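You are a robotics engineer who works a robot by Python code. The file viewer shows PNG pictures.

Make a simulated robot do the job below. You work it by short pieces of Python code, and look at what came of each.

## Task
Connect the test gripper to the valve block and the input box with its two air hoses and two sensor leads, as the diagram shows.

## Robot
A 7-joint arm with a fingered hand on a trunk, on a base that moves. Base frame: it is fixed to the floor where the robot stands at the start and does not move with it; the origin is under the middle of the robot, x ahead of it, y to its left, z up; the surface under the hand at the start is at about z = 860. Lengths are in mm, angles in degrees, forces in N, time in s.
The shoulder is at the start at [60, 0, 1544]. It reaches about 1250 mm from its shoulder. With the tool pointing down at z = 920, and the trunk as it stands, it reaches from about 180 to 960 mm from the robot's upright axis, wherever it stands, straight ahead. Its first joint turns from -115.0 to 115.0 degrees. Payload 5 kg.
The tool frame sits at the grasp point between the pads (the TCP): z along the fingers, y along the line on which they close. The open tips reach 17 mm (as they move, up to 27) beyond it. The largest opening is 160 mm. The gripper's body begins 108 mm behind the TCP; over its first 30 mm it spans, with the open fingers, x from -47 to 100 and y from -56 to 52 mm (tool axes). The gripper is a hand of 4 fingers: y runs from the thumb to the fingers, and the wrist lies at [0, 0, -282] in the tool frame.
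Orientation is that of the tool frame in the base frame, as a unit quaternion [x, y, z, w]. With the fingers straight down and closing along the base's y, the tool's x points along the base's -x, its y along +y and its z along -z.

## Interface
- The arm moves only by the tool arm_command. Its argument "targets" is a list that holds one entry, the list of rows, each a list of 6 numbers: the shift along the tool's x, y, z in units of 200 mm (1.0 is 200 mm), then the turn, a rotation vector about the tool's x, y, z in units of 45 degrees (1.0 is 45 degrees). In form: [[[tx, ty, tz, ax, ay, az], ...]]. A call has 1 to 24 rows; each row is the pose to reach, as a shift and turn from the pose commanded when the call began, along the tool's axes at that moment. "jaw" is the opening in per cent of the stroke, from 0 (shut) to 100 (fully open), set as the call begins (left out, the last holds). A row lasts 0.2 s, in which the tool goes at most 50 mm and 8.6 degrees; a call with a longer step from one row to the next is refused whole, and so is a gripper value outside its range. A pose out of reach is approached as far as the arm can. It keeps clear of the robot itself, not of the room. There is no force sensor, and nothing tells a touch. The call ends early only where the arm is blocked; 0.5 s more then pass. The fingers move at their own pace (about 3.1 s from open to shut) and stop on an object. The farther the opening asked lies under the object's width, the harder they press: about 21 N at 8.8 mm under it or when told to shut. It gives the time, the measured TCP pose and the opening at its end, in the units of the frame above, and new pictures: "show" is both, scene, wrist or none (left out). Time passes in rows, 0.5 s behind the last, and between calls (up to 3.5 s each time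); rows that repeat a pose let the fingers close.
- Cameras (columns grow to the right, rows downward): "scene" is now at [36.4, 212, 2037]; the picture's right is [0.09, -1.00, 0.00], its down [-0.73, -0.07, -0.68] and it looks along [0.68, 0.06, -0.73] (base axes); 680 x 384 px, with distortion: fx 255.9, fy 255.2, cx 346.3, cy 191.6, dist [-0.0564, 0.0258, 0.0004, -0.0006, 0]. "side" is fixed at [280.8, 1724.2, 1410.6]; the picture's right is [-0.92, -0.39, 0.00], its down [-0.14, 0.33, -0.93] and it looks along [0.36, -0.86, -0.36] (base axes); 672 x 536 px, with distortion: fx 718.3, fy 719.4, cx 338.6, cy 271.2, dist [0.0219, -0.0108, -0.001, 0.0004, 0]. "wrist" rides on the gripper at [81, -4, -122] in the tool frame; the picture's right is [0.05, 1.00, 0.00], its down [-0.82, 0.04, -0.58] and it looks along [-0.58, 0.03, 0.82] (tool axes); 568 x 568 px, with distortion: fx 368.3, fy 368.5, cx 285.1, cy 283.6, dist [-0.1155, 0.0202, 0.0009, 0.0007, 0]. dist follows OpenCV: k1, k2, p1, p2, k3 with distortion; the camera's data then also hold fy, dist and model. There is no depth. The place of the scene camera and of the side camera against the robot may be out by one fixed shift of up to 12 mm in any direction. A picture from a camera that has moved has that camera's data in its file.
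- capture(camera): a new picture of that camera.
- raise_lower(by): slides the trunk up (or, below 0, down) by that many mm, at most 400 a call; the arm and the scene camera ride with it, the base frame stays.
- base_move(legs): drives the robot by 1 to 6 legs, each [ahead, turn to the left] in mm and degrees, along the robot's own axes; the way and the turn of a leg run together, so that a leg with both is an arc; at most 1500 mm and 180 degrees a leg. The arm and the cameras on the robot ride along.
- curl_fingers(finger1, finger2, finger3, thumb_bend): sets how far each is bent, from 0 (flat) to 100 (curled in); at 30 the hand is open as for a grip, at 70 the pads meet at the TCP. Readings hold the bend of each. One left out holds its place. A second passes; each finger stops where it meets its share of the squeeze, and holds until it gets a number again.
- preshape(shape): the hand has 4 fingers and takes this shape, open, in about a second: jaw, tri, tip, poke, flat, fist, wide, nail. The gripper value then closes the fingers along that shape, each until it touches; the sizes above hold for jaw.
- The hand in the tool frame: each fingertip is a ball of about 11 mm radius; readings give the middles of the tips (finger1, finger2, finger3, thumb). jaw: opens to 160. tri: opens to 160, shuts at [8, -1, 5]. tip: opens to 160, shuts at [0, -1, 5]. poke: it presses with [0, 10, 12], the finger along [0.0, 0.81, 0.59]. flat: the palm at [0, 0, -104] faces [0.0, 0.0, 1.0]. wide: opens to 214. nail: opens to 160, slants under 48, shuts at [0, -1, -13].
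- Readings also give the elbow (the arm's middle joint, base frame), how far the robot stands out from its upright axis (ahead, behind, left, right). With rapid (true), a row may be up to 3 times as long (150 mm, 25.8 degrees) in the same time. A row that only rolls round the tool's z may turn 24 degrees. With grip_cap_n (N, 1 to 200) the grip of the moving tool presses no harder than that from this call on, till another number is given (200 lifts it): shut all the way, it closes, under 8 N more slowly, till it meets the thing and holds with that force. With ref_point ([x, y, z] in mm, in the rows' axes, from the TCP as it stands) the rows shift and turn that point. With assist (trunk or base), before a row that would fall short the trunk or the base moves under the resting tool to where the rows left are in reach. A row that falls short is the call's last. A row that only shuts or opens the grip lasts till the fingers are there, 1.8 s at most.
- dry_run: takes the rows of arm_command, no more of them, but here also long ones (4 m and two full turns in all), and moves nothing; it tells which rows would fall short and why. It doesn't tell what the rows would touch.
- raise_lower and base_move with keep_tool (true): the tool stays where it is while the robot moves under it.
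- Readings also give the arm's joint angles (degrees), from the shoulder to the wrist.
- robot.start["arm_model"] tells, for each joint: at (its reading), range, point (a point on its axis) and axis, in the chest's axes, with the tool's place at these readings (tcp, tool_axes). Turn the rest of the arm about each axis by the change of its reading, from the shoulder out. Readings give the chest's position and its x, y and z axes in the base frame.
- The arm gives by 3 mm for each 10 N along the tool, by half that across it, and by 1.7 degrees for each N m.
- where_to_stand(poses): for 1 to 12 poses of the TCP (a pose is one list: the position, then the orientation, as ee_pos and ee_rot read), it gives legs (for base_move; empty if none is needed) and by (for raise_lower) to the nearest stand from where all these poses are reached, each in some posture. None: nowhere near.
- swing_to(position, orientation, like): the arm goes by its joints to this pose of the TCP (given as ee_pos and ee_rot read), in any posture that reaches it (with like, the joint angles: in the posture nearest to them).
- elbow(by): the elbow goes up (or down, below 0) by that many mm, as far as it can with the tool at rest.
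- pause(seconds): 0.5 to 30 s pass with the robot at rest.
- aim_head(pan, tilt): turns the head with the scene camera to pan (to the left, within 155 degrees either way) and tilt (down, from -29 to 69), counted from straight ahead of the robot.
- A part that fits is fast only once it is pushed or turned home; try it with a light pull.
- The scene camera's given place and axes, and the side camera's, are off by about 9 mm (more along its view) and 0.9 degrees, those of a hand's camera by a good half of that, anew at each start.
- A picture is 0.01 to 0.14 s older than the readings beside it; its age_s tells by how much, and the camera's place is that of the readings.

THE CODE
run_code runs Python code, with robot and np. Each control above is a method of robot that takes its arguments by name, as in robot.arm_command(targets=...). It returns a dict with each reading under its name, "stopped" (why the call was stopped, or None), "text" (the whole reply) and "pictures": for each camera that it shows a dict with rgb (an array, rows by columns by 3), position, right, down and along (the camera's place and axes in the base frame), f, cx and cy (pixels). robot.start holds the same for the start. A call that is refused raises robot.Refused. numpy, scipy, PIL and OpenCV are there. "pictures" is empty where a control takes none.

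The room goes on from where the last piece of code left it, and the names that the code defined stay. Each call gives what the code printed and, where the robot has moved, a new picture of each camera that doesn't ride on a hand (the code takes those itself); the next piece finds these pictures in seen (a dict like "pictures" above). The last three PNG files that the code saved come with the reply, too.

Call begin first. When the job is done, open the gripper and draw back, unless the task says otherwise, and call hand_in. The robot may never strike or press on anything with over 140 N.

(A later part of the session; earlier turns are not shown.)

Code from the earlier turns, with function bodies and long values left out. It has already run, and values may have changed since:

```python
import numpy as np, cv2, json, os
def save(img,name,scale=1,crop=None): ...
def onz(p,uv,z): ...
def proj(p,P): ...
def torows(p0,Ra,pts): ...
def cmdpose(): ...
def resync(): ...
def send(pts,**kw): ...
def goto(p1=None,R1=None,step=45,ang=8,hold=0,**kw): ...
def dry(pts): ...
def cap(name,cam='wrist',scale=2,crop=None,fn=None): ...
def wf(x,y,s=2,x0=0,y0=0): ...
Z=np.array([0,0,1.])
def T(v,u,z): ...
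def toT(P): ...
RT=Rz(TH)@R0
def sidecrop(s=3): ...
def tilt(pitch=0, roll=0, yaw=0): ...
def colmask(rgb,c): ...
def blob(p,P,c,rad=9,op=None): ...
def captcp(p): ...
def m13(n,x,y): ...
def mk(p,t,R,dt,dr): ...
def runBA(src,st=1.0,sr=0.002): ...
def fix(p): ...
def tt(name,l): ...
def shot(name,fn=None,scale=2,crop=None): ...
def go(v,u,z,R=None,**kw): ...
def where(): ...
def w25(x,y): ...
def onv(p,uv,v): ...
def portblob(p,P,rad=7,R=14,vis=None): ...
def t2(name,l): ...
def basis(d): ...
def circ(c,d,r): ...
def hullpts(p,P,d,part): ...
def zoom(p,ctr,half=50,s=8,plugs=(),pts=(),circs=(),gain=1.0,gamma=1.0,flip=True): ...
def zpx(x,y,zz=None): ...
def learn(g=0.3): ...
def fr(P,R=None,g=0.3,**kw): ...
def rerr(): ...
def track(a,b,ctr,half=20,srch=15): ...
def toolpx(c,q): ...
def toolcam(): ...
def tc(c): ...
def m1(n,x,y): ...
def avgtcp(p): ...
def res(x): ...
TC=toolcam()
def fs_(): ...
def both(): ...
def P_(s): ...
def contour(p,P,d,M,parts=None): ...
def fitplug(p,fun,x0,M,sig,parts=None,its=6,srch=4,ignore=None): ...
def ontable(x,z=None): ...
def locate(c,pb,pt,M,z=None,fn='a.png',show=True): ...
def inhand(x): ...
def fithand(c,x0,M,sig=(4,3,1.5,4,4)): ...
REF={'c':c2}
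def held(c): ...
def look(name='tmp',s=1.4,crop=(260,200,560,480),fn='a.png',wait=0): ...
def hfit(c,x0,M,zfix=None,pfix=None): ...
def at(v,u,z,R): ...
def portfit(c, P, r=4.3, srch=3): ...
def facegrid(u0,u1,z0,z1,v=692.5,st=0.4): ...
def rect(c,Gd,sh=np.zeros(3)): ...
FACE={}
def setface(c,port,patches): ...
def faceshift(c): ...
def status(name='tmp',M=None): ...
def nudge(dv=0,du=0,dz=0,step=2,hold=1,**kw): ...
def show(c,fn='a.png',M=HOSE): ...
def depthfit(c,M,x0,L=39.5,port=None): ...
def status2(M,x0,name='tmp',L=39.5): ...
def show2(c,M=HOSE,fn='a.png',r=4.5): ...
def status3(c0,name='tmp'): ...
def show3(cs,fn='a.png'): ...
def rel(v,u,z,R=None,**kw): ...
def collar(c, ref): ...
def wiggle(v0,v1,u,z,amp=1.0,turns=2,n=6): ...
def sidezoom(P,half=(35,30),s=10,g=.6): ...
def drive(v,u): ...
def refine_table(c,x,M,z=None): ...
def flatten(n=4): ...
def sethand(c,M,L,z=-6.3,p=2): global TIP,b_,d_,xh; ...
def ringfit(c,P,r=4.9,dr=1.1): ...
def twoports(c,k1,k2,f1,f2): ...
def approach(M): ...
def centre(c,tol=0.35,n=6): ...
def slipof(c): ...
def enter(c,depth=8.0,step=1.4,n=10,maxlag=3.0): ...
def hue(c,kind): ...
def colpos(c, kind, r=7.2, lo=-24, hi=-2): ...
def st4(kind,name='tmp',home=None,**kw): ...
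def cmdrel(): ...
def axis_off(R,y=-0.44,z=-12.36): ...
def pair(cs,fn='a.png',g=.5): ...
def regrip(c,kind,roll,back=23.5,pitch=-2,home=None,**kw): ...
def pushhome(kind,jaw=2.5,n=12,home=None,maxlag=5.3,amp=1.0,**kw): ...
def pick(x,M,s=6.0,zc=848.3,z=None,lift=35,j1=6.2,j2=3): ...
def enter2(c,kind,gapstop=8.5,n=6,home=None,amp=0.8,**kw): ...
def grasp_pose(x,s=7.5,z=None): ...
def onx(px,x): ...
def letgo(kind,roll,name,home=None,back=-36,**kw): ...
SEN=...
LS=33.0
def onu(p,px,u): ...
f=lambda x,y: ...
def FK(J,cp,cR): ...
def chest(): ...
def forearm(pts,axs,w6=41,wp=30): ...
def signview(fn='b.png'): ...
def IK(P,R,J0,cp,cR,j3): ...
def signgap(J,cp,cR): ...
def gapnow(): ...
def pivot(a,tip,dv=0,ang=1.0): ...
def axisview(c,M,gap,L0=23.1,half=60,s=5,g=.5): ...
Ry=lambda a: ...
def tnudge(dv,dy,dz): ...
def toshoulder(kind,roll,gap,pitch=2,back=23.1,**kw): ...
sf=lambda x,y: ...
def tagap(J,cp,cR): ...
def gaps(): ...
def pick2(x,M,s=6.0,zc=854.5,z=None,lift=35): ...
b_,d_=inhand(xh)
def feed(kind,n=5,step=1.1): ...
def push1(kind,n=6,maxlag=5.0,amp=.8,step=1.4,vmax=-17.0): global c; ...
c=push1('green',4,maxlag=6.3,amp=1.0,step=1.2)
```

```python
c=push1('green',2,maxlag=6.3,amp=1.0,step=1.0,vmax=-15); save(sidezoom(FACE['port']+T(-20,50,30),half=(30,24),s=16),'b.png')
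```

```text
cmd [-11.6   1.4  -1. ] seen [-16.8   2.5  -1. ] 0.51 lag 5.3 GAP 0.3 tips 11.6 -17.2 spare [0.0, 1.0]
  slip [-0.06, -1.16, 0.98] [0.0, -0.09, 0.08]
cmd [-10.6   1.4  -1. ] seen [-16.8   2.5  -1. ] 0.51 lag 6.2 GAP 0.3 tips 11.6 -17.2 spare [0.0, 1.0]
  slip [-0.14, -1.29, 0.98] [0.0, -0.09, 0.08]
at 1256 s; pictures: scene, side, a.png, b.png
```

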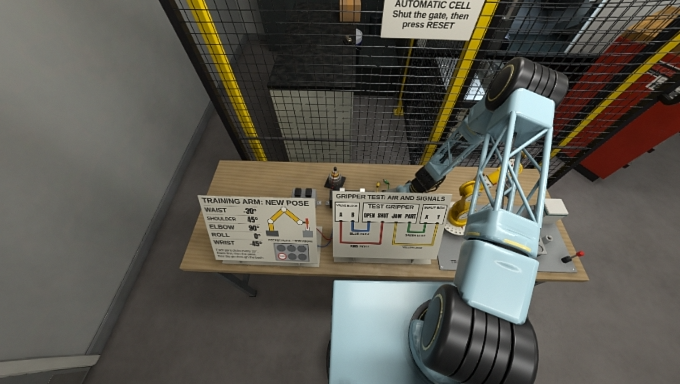

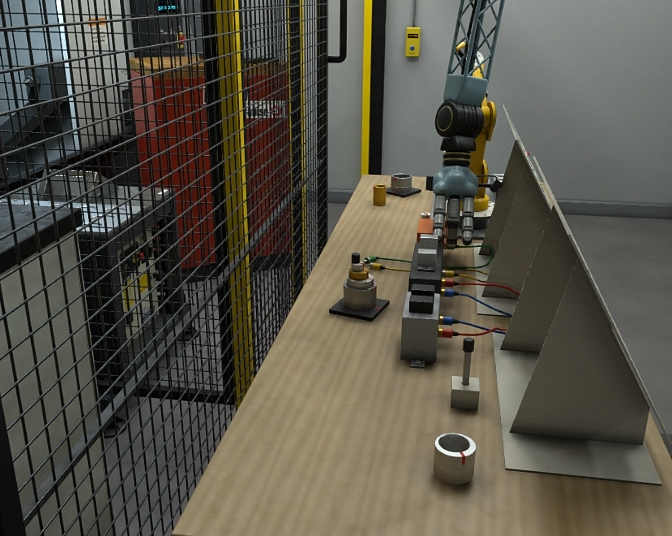

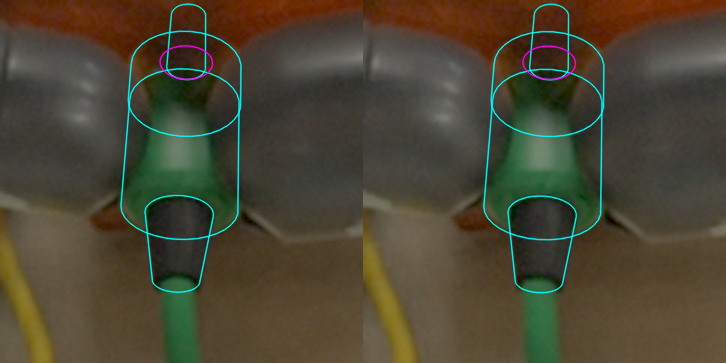

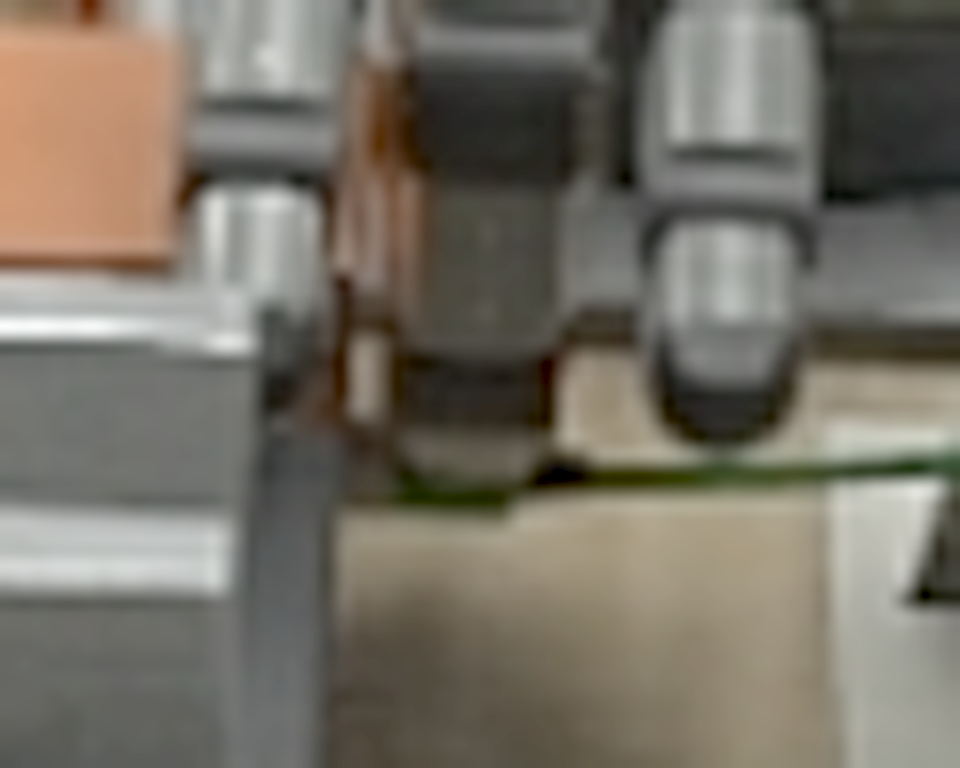

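```python
v,u,z=cmdrel(); rel(-15.7,u,z,step=2,hold=1); c=st4('green'); rel(-17.0,u,z,step=2,hold=2); c=st4('green'); print(slipof(c))
rel(-12.5,u,z,step=1.5,hold=2); c=st4('green'); rel(-15.6,u,z,step=2,hold=1)
goto(jaw=12,hold=6); c1=st4('green'); fs_()
rel(-34,u,z+1,step=3,hold=1); c=st4('green','X4'); print(rerr())
pair([c1,c])
```

```text
cmd [-15.7   1.4  -1. ] seen [-16.9   2.4  -0.9] 0.49 lag 1.2 GAP 0.2 tips 11.6 -17.2 spare [0.0, 1.0]
cmd [-17.    1.4  -1. ] seen [-16.9   2.4  -0.9] 0.5 lag -0.1 GAP 0.2 tips 11.6 -17.2 spare [0.0, 1.0]
[-0.01, -0.95, 0.99]
cmd [-12.5   1.4  -1. ] seen [-16.9   2.5  -1. ] 0.5 lag 4.4 GAP 0.4 tips 11.6 -17.2 spare [0.0, 1.0]
cmd [-15.6   1.4  -1. ] seen [-16.7   1.5  -1.2] 0.45 lag 1.1 GAP 0.3 tips 20.2 -23.3 spare [1.0, 1.0]
nail 19.5 [1.0, 71.0, 1.0, 55.0] [[30.0, 124.7, -14.8], [0.0, 20.2, -11.5], [-29.4, 124.9, -15.4], [0.2, -23.3, -13.8]]
cmd [-34.    1.4  -0. ] seen [-33.4   2.9   0.2] 0.19 lag -0.6 GAP 0.2 tips 20.2 -23.3 spare [1.0, 1.0]
[-0.01, -0.21, 0.06]
at 1264 s; pictures: scene, side, a.png
```

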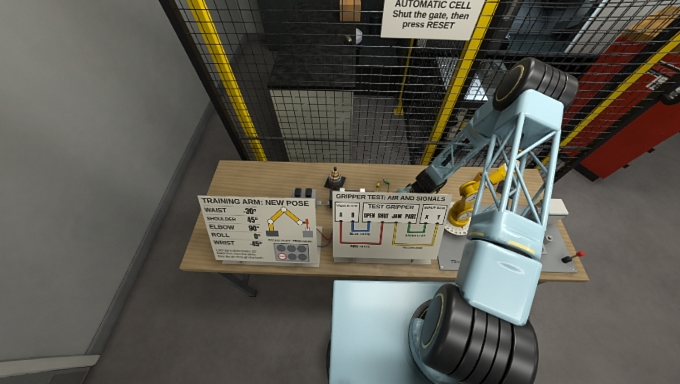

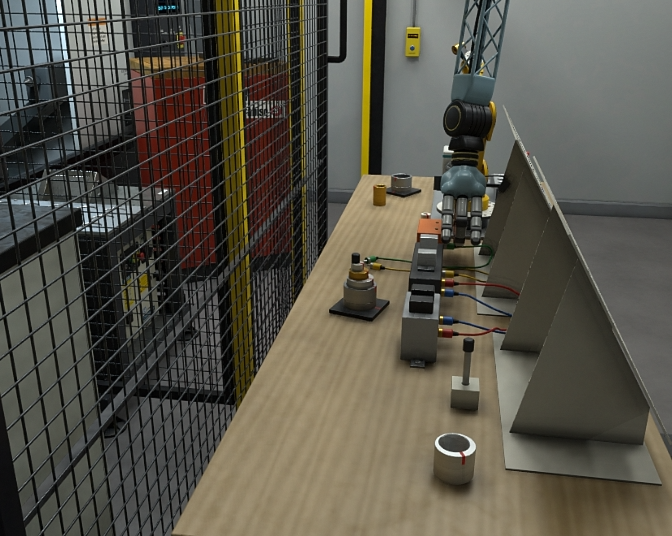

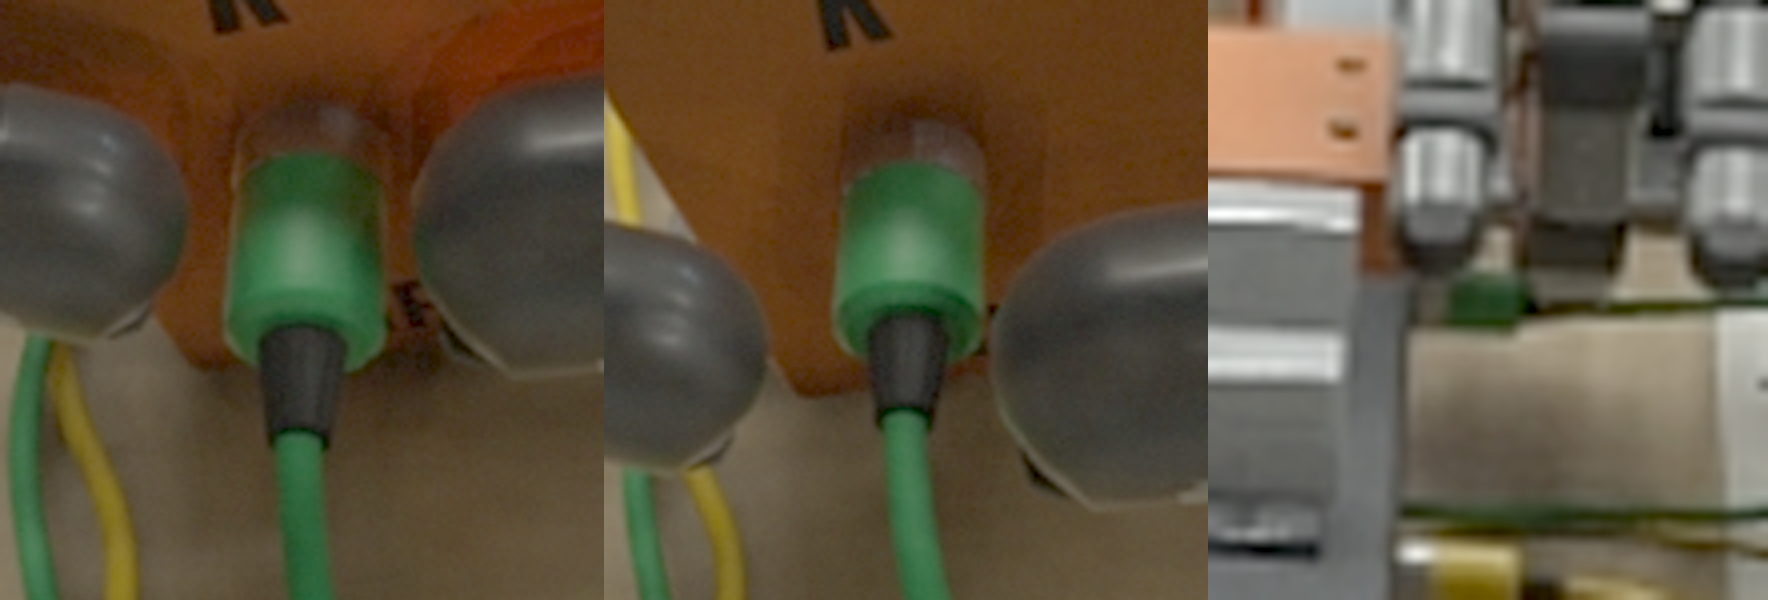

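```python
rel(-30,3,60,step=8); fr(T(695,72,1000),tilt(8,17),step=12,ang=4); fr(T(800,100,1010),tilt(0,0,0),step=25); goto(jaw=16,hold=2); fr(T(815,105,960),RT,step=15); gaps()
c=shot('f0','a.png',2)
```

```text
sign 201.1 train 255 J [-12.0, 65.4, -13.7, 92.4, 29.5, 26.1, -110.2] chest z 1469.4
at 1272 s; pictures: scene, side, a.png
```

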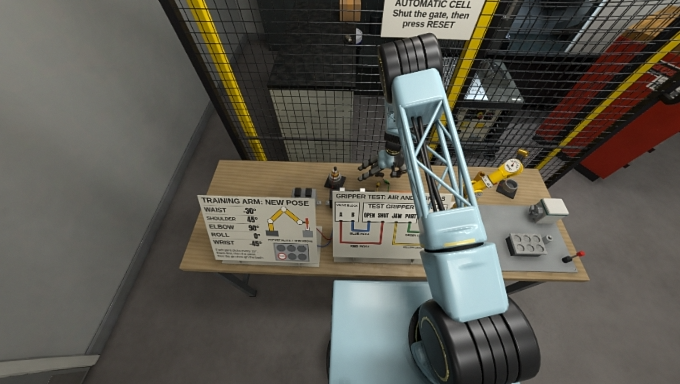

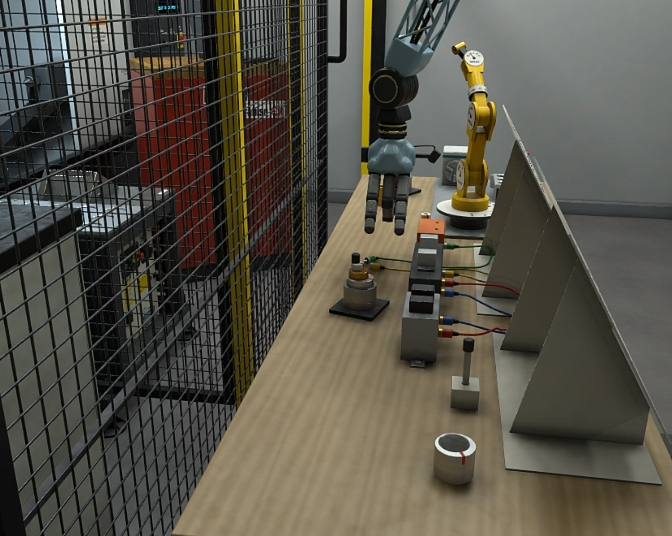

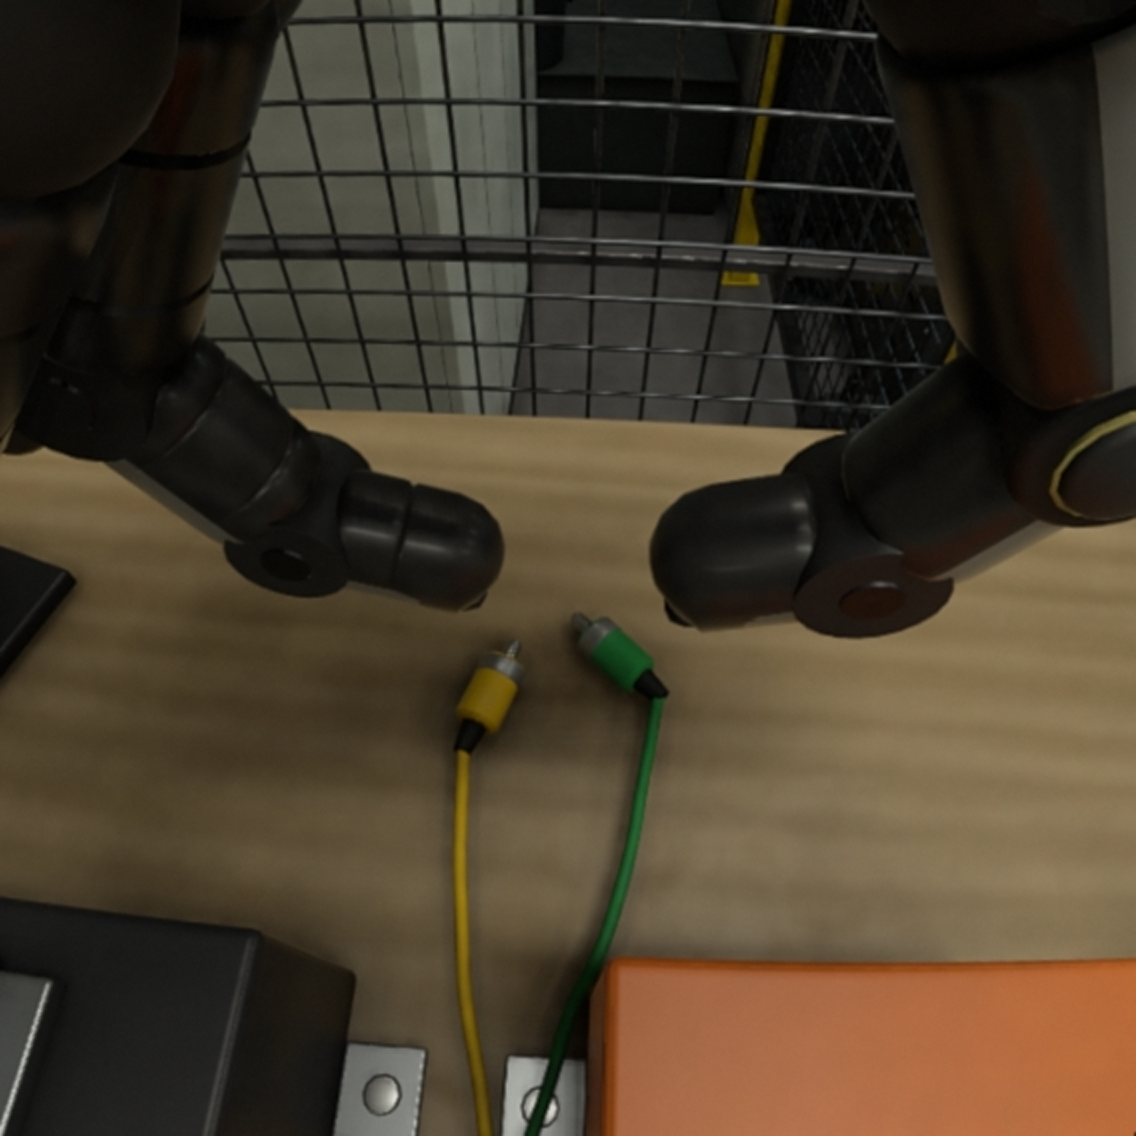

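```python
xg=locate(c,wf(640,678,2),wf(577,617,2),SEN,show=False); xy=locate(c,wf(477,722,2),wf(515,645,2),SEN,show=False)
gc=np.array([toT(onz(c,wf(*p,2),852)) for p in [(658,698),(645,780),(628,880),(600,960),(565,1040),(533,1130)]]); yc=np.array([toT(onz(c,wf(*p,2),852)) for p in [(463,752),(461,850),(465,980),(483,1130)]])
print(gc,yc)
def totool(P,x,s=6,zc=854.5): G,Rg=grasp_pose(x,s); return Rg.T@(P-(G+Z*zc))
for nm,x,xo,cab,own in [('green',xg,xy,yc,gc),('yellow',xy,xg,gc,yc)]:
    P,d=ontable(xo); print(nm,'other plug back/tip',totool(P,x),totool(P+23*d,x),totool(P+33*d,x)); print(' other cable',[totool(T(*q),x)[:2].round().tolist() for q in cab]); print(' own',[totool(T(*q),x)[:2].round().tolist() for q in own])
    G,Rg=grasp_pose(x,6)
    for k,q in [('f1tip',[30,125,-14]),('f3tip',[-30,125,-14]),('f1mid',[30,85,-55]),('thumbj2',[0,-85,-55]),('cam',[85,-4,-108])]: print('  ',k,toT(G+Z*854.5+Rg@np.array(q)))
```

```text
plug v,u,yaw [846.8  83.4  45.5] (92, 0.25, 0.49)
plug v,u,yaw [827.2 136.3 -18.1] (95, -0.04, 0.46)
[[841.8  77.1 852. ]
 [813.4  81.5 852. ]
 [782.7  86.5 852. ]
 [760.4  94.  852. ]
 [739.7 102.6 852. ]
 [718.1 109.6 852. ]] [[819.4 139.6 852. ]
 [788.6 136.4 852. ]
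 [753.  131.  852. ]
 [717.3 122.3 852. ]]
green other plug back/tip [-18.   50.7  -2.5] [-28.3  30.1  -2.5] [-32.7  21.2  -2.5]
 other cable [[-15.0, 59.0], [9.0, 78.0], [38.0, 100.0], [69.0, 119.0]]
 own [[14.0, -1.0], [31.0, 22.0], [49.0, 48.0], [59.0, 69.0], [67.0, 89.0], [77.0, 110.0]]
   f1tip [740.5 154.2 868.5]
   f3tip [782.6 196.9 868.5]
   f1mid [769.  126.1 909.5]
   thumbj2 [911.3  28.3 909.5]
   cam [794.   24.5 962.5]
yellow other plug back/tip [-29.1 -44.7  -2.5] [-39.3 -24.1  -2.5] [-43.8 -15.1  -2.5]
 other cable [[-26.0, -52.0], [2.0, -57.0], [33.0, -62.0], [56.0, -61.0], [79.0, -60.0], [101.0, -60.0]]
 own [[14.0, 0.0], [43.0, -12.0], [75.0, -29.0], [106.0, -48.0]]
   f1tip [843.3 263.  868.5]
   f3tip [900.3 244.3 868.5]
   f1mid [830.9 225.  909.5]
   thumbj2 [806.6  54.  909.5]
   cam [750.9 157.4 962.5]
at 1272 s; pictures: none, as the robot has not moved
```

```python
G,Rg=grasp_pose(xy,6); fr(G+Z*930,Rg,step=15,ang=5)
xh=pick2(xy,SEN,5.8)
```

```text
sign 182.5 train 276 J [-15.7, 73.8, -16.8, 84.4, 36.9, 27.5, -94.3] chest z 1469.1
sign 173.3 train 275 J [-15.3, 76.2, -16.0, 82.5, 36.8, 26.6, -93.8] chest z 1469.1
refit [826.6 137.6 -18.1] (115, -0.07, 0.54)
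T [832.  136.7 870.2] err [-0.4  0.9  0.1] J [-15.3, 76.2, -16.0, 82.5, 36.8, 26.6, -93.8] elbowT [ 605.1  199.7 1548. ] w 24.2 t 1276.3
shift [-0.7  0.9  0.1]
T [832.5 134.5 854.3] err [ 0.4 -1.3 -0.3] J [-15.3, 77.9, -16.3, 81.1, 38.9, 26.8, -94.9] elbowT [ 605.8  199.8 1535. ] w 24.2 t 1278.4
sign 167.0 train 274 J [-15.3, 77.9, -16.3, 81.1, 38.9, 26.8, -94.9] chest z 1469.5
nail 6.1 [14.0, 73.0, 13.0, 58.0] [[29.5, 111.0, -4.0], [0.3, 12.8, -11.6], [-30.5, 112.0, -4.0], [-0.2, -18.4, -13.7]]
nail 3.9 [27.0, 74.0, 26.0, 59.0] [[30.2, 94.6, 3.5], [-0.9, 11.2, -11.6], [-30.3, 96.0, 4.2], [-0.3, -17.8, -12.9]]
fingers 128.6 [4.0, 74.0, 3.0, 59.0] [[29.9, 121.2, -13.1], [-0.9, 11.2, -11.6], [-29.5, 123.7, -14.3], [-0.3, -17.8, -12.9]]
in hand [ 5.5 -2.3 -2.   5.2  0.5] (76, -0.04, 0.45)
at 1287 s; pictures: scene, side, a.png
```

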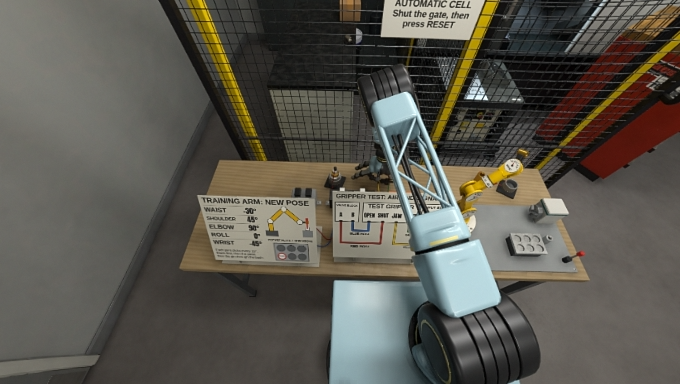

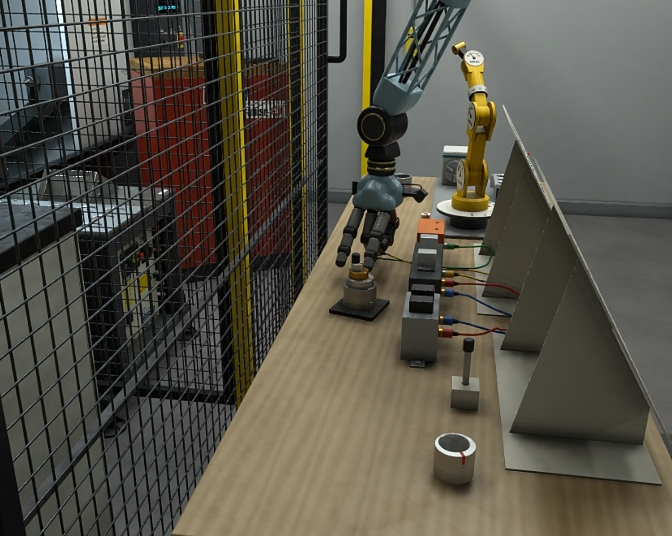

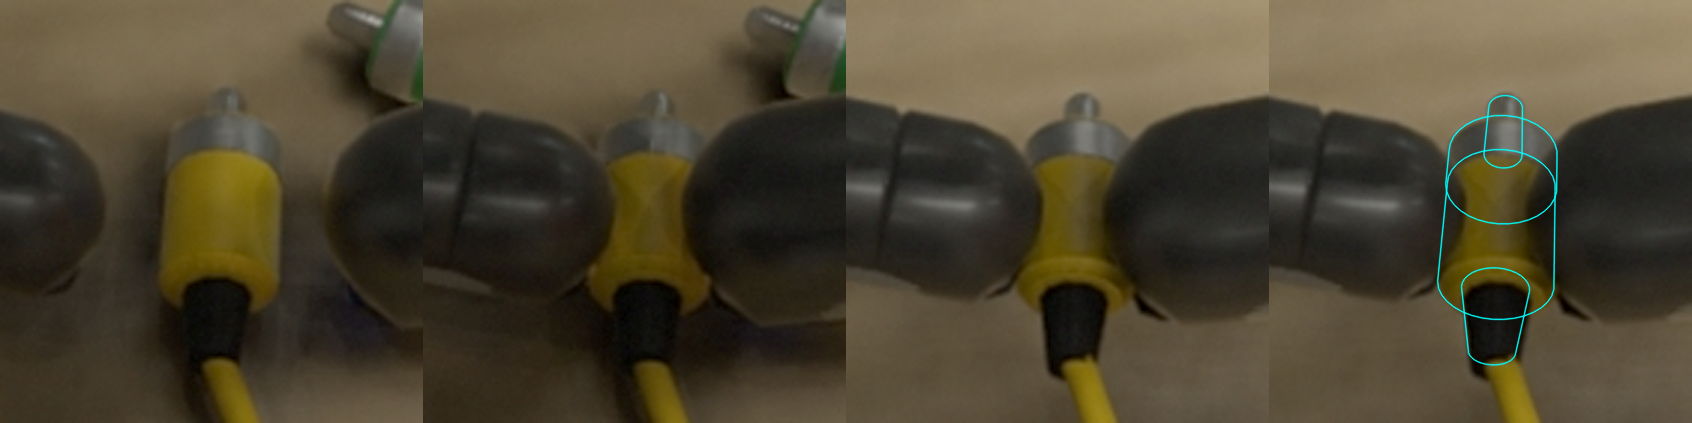

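```python
fr(T(815,140,960),tilt(0,0,-8),step=10,ang=3); fr(T(770,145,1030),tilt(4,3,0),step=10,ang=3)
c=look('tmp',crop=(320,160,540,340),wait=.5)
```

```text
held [-0.58, 0.06, 0.93]
T [ 769.2  144.3 1030.4] err [-0.6 -0.5  0.3] J [-14.0, 57.2, -13.3, 99.3, 29.7, 31.6, -109.2] elbowT [ 554.1  176.1 1709.1] w 128.6 t 1292.0
at 1292 s; pictures: scene, side, a.png
```

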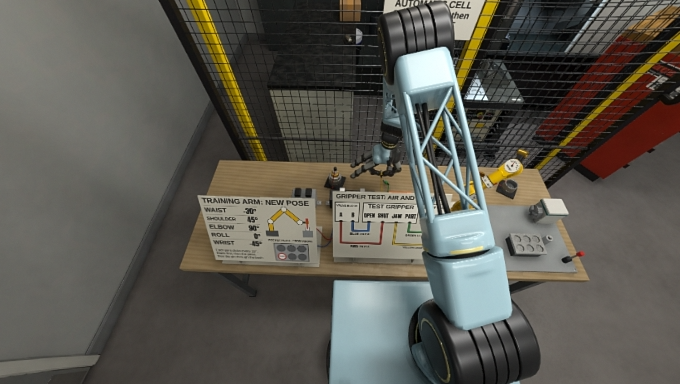

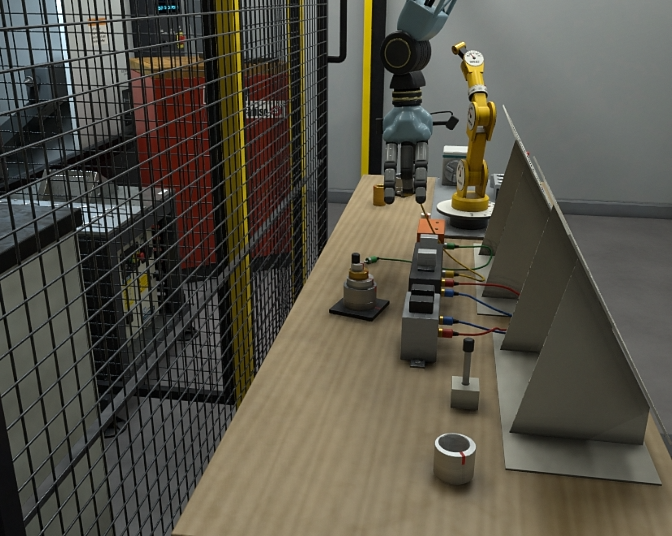

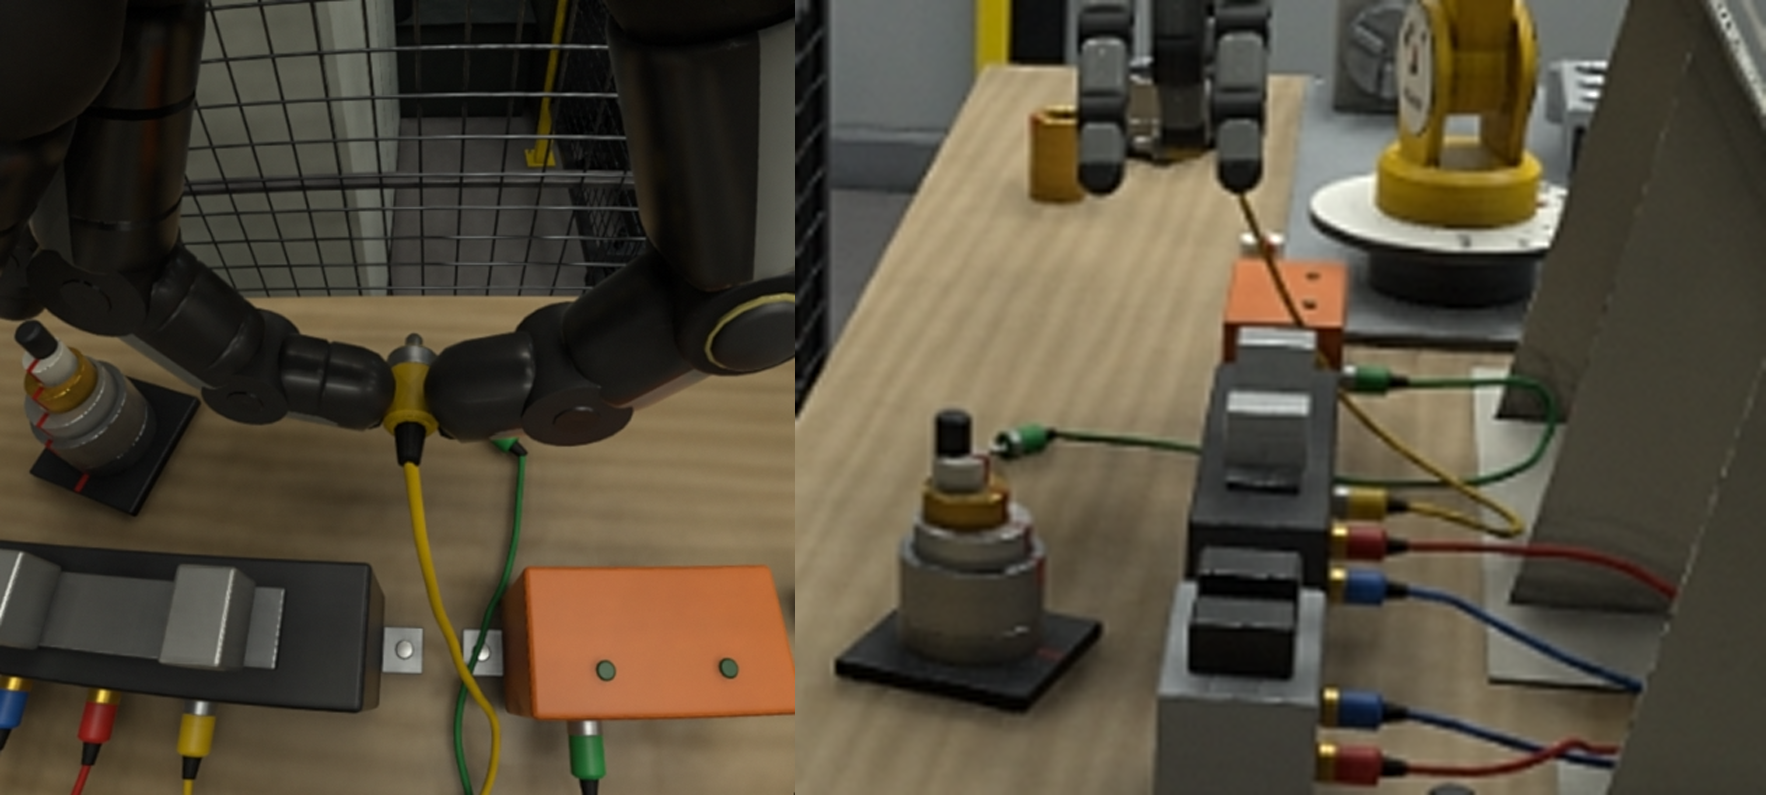

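```python
RI=tilt(0,19.5,0)
c=shot('Y0'); xh=np.array([5.9,-2.4,-2,1,0.2]); print(hfit(c,xh,SEN,zfix=-2)); sethand(c,SEN,LS,z=-2,p=1); ch=c
fr(T(725,80,1020),tilt(6,12,0),step=10,ang=3); gaps(); fr(T(695,19,995),tilt(7,19.5,0),step=10,ang=3); g=gaps()
c=look('tmp',crop=(400,60,580,300),wait=.5)
ct=proj(TC,[-7,0,-3])[0]; save(np.hstack([zoom(tc(ch),ct,55,6,gamma=.6),zoom(tc(ch),ct,55,6,plugs=[(b_,d_,SEN)],gamma=.6)]),'b.png')
```

```text
(array([ 6.2, -2.6, -2. ,  3.5,  0. ]), (91, -0.04, 0.29))
in hand [ 6.7 -2.6 -2.   1.  -0. ] (102, 0.31, 0.55) tip [-26.3  -2.5  -1.4]
sign 188.5 train 170 J [1.4, 56.3, -5.3, 104.6, 33.4, 30.2, -123.8] chest z 1471.9
sign 146.1 train 81 J [14.3, 59.4, -0.4, 104.4, 34.5, 32.5, -134.5] chest z 1470.9
held [-0.89, 1.45, 0.84]
T [695.3  17.1 995.2] err [ 0.2 -1.3  0.2] J [14.3, 59.3, -0.4, 104.4, 34.5, 32.5, -134.5] elbowT [ 562.4  -33.1 1689.8] w 128.6 t 1296.8
at 1297 s; pictures: scene, side, a.png, b.png
```

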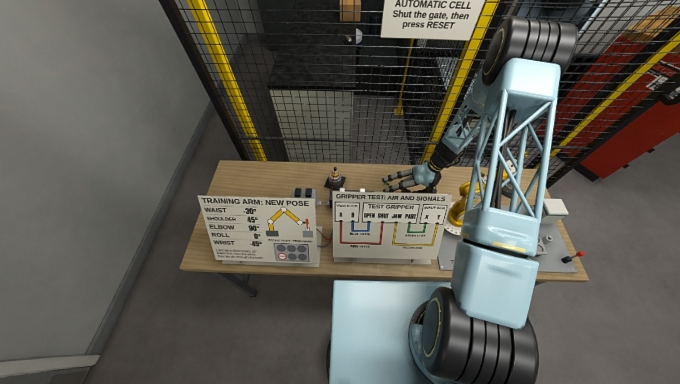

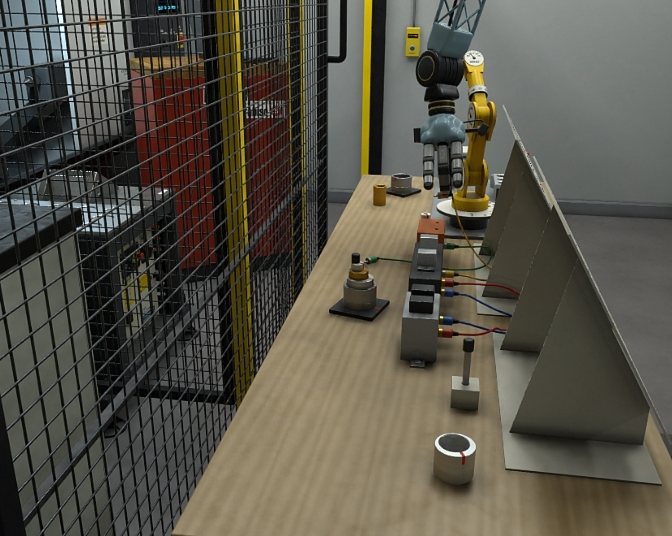

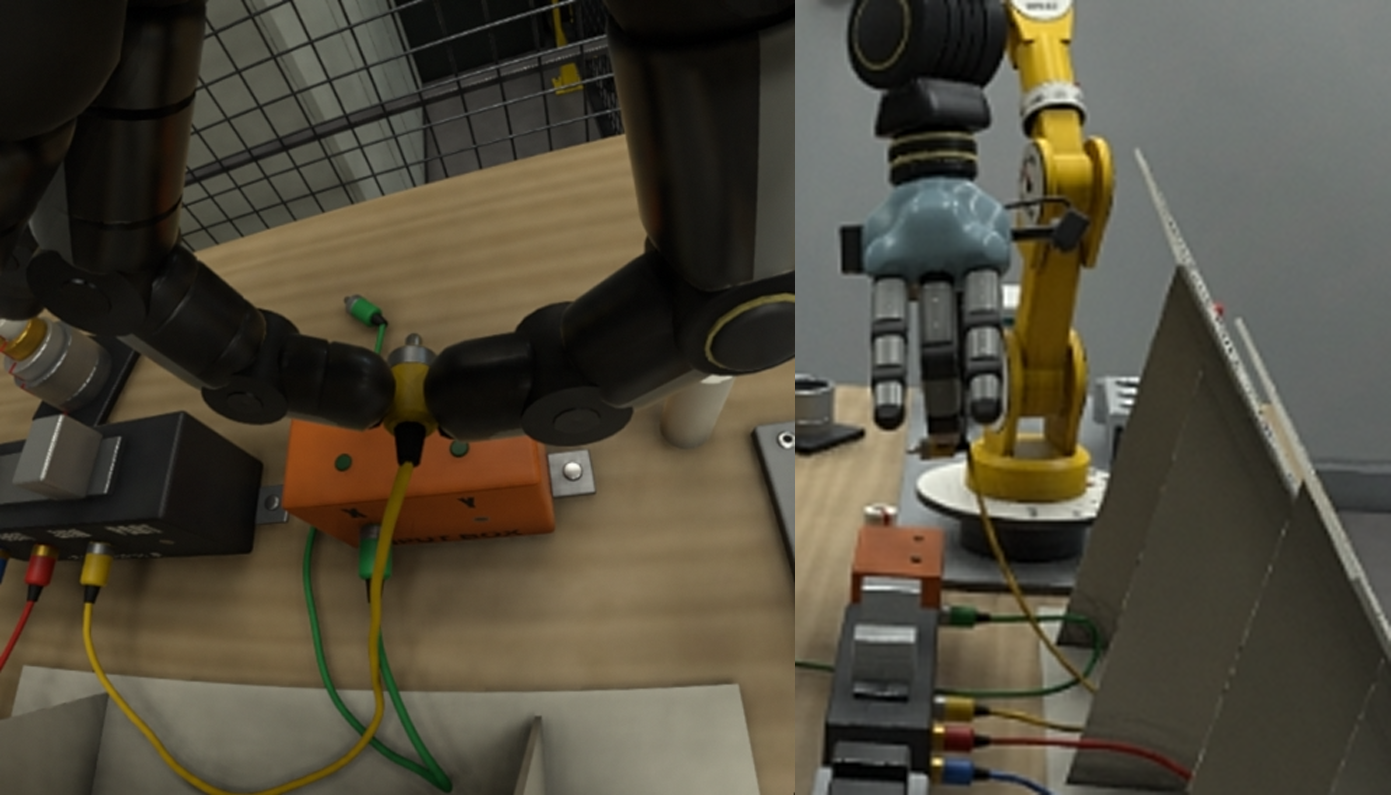

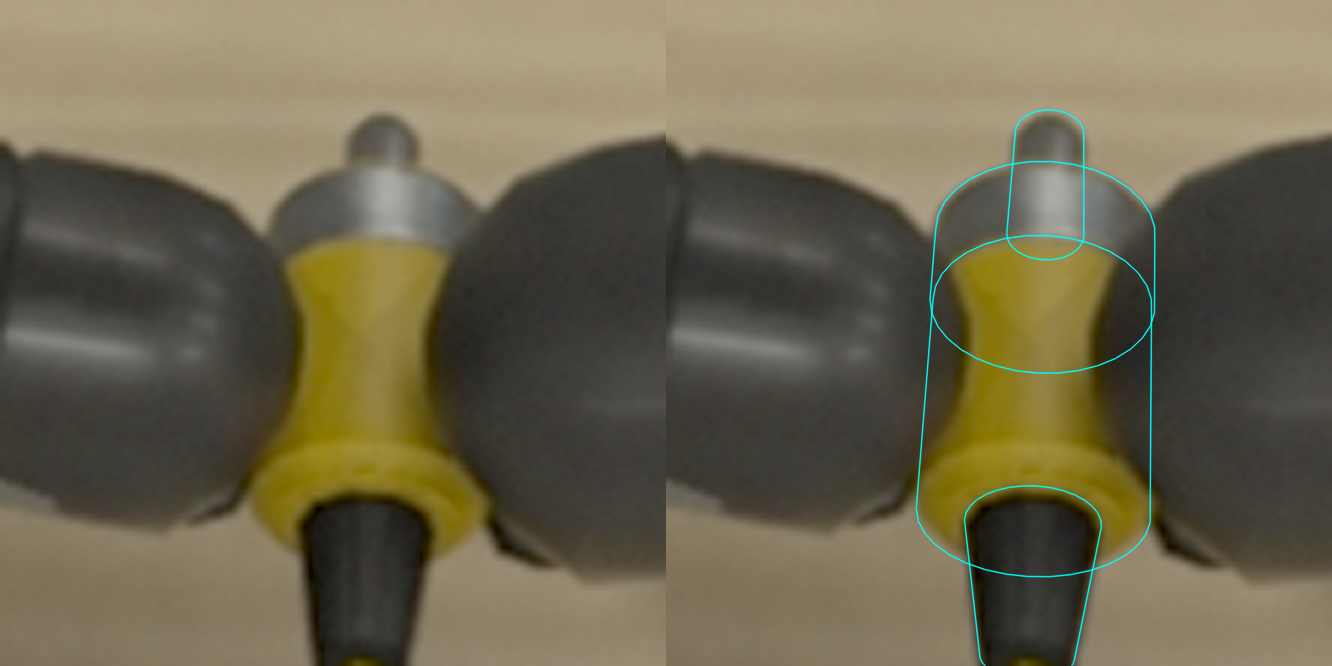

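```python
xh=np.array([6.6,-2.6,-2,2.5,0.0]); b_,d_=inhand(xh); TIP=b_+LS*d_; print(TIP)
fr(T(662,20,962),tilt(2,19.5,0),step=8,ang=2); g=gaps(); print(rerr())
if g>30: fr(at(684,17,925,RI),RI,step=7,ang=2); g=gaps(); print(rerr())
c=look('tmp',crop=(400,60,580,300),wait=.5)
sc=robot.capture(camera='scene')['pictures']['scene']; save(cv2.resize(sc['rgb'][110:250,380:540],None,fx=6,fy=6,interpolation=cv2.INTER_CUBIC),'b.png')
```

```text
[-26.4  -2.6  -0.6]
sign 93.6 train 48 J [21.9, 61.3, 6.9, 110.7, 36.9, 20.0, -143.1] chest z 1470.9
[-0.06, 0.11, 0.01]
sign 58.9 train 34 J [25.5, 65.4, 10.5, 110.3, 37.9, 14.3, -147.6] chest z 1471.0
[-0.01, -0.06, 0.06]
held [-0.67, 1.1, 0.87]
T [656.9  18.5 924.6] err [-0.6 -0.7 -0.5] J [25.5, 65.4, 10.5, 110.3, 38.0, 14.3, -147.6] elbowT [ 555.4 -119.2 1639.6] w 128.5 t 1300.7
at 1301 s; pictures: scene, side, a.png, b.png
```

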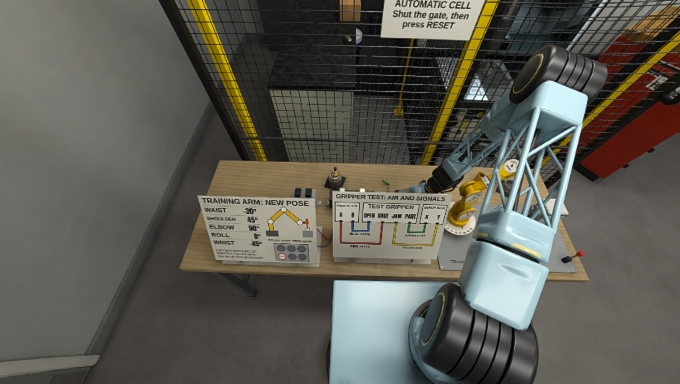

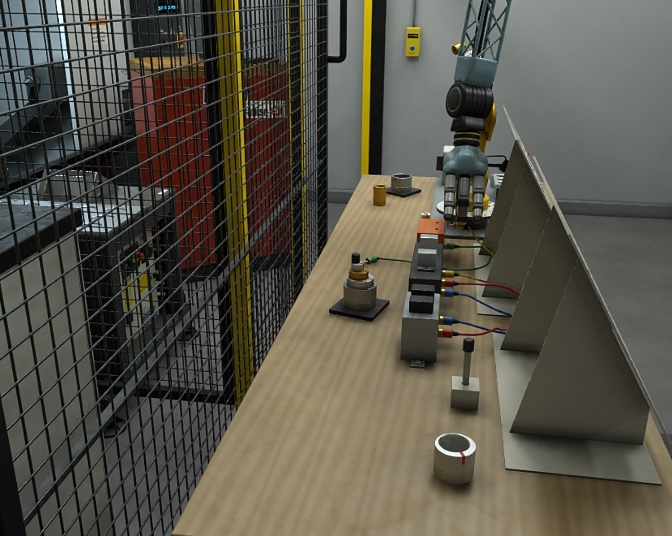

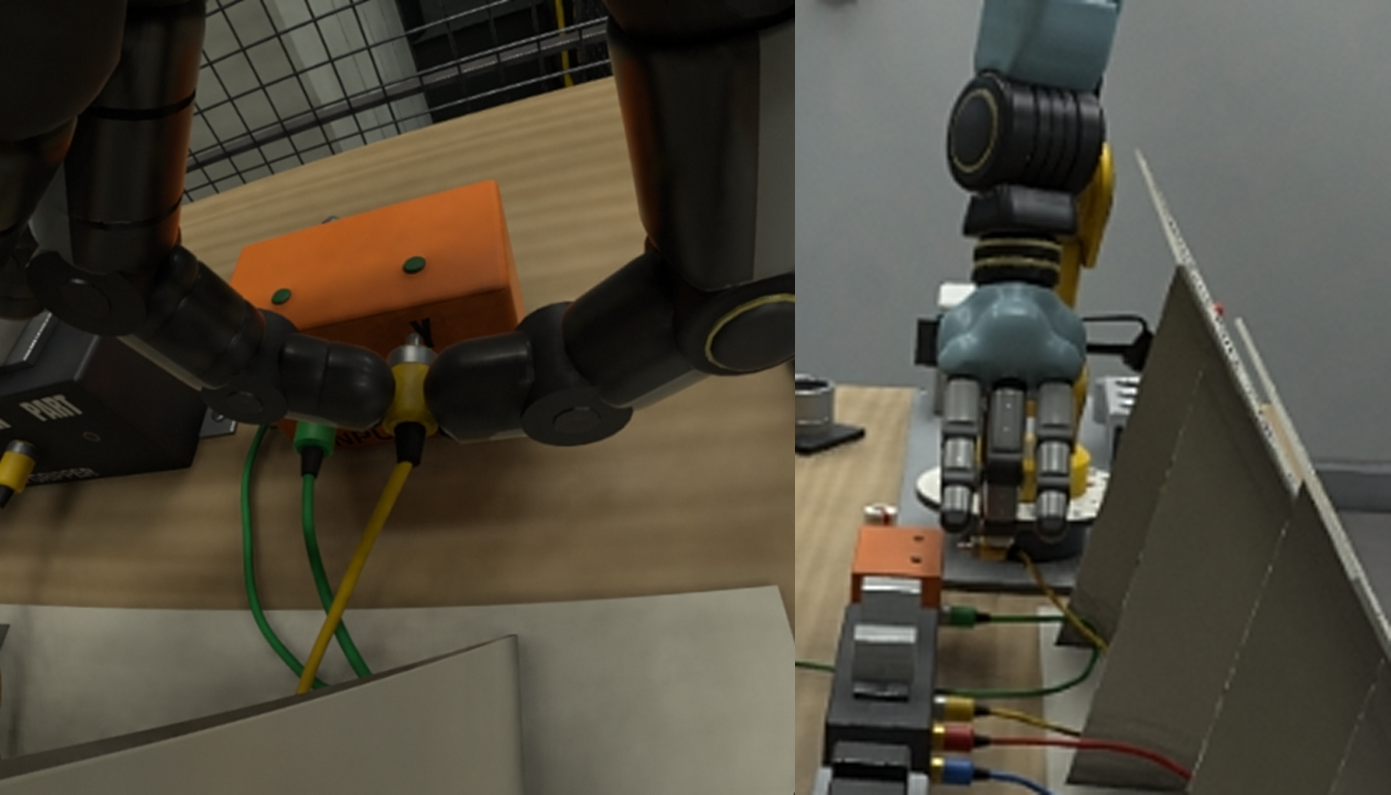

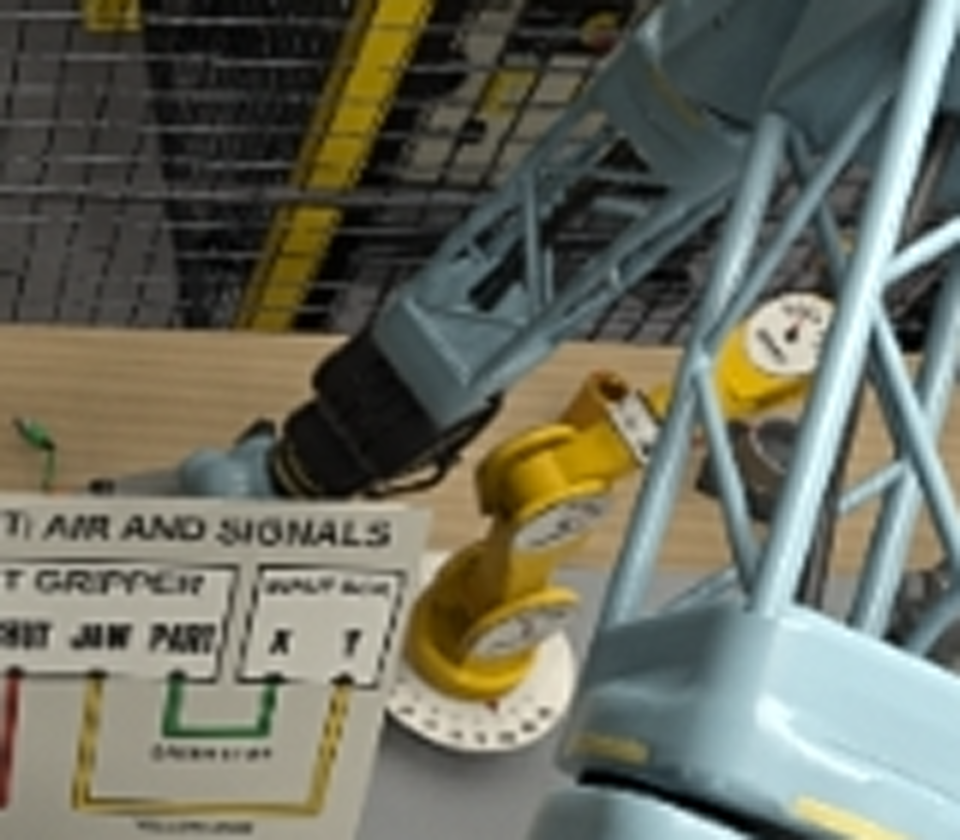

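```python
RI=tilt(0,19.5,0)@Ry(-1.5)
fr(at(684,17,905,RI),RI,step=6,ang=1); gaps(); print(rerr()); fr(at(684,17,891.5,RI),RI,step=5); gaps(); print(rerr())
c=look('Y1',crop=(400,140,560,320),wait=.5); print(hfit(c,xh,SEN,zfix=-2,pfix=2.5))
p1,r1,e1=portfit(c,T(692.5,16.8,890.7),3.3); print(toT(p1),r1,e1)
c['port']=p1; show(c,'b.png',M=SEN)
```

```text
sign 39.8 train 26 J [27.5, 68.1, 12.5, 109.4, 37.6, 11.3, -148.8] chest z 1471.0
[-0.02, 0.23, 0.21]
sign 29.0 train 23 J [28.6, 69.8, 13.5, 108.8, 37.1, 9.9, -149.4] chest z 1471.0
[-0.07, -0.17, 0.14]
held [-0.77, 1.82, 0.87]
T [656.3  18.6 891.8] err [-0.9 -1.   0.5] J [28.6, 69.7, 13.5, 108.9, 37.1, 9.8, -149.4] elbowT [ 555.1 -145.6 1604. ] w 128.5 t 1303.6
(array([ 6.4, -2.6, -2. ,  2.5, -0.2]), (76, -0.24, 0.48))
[692.5  16.  890.2] 3.34 0.06
at 1304 s; pictures: scene, side, a.png, b.png
```

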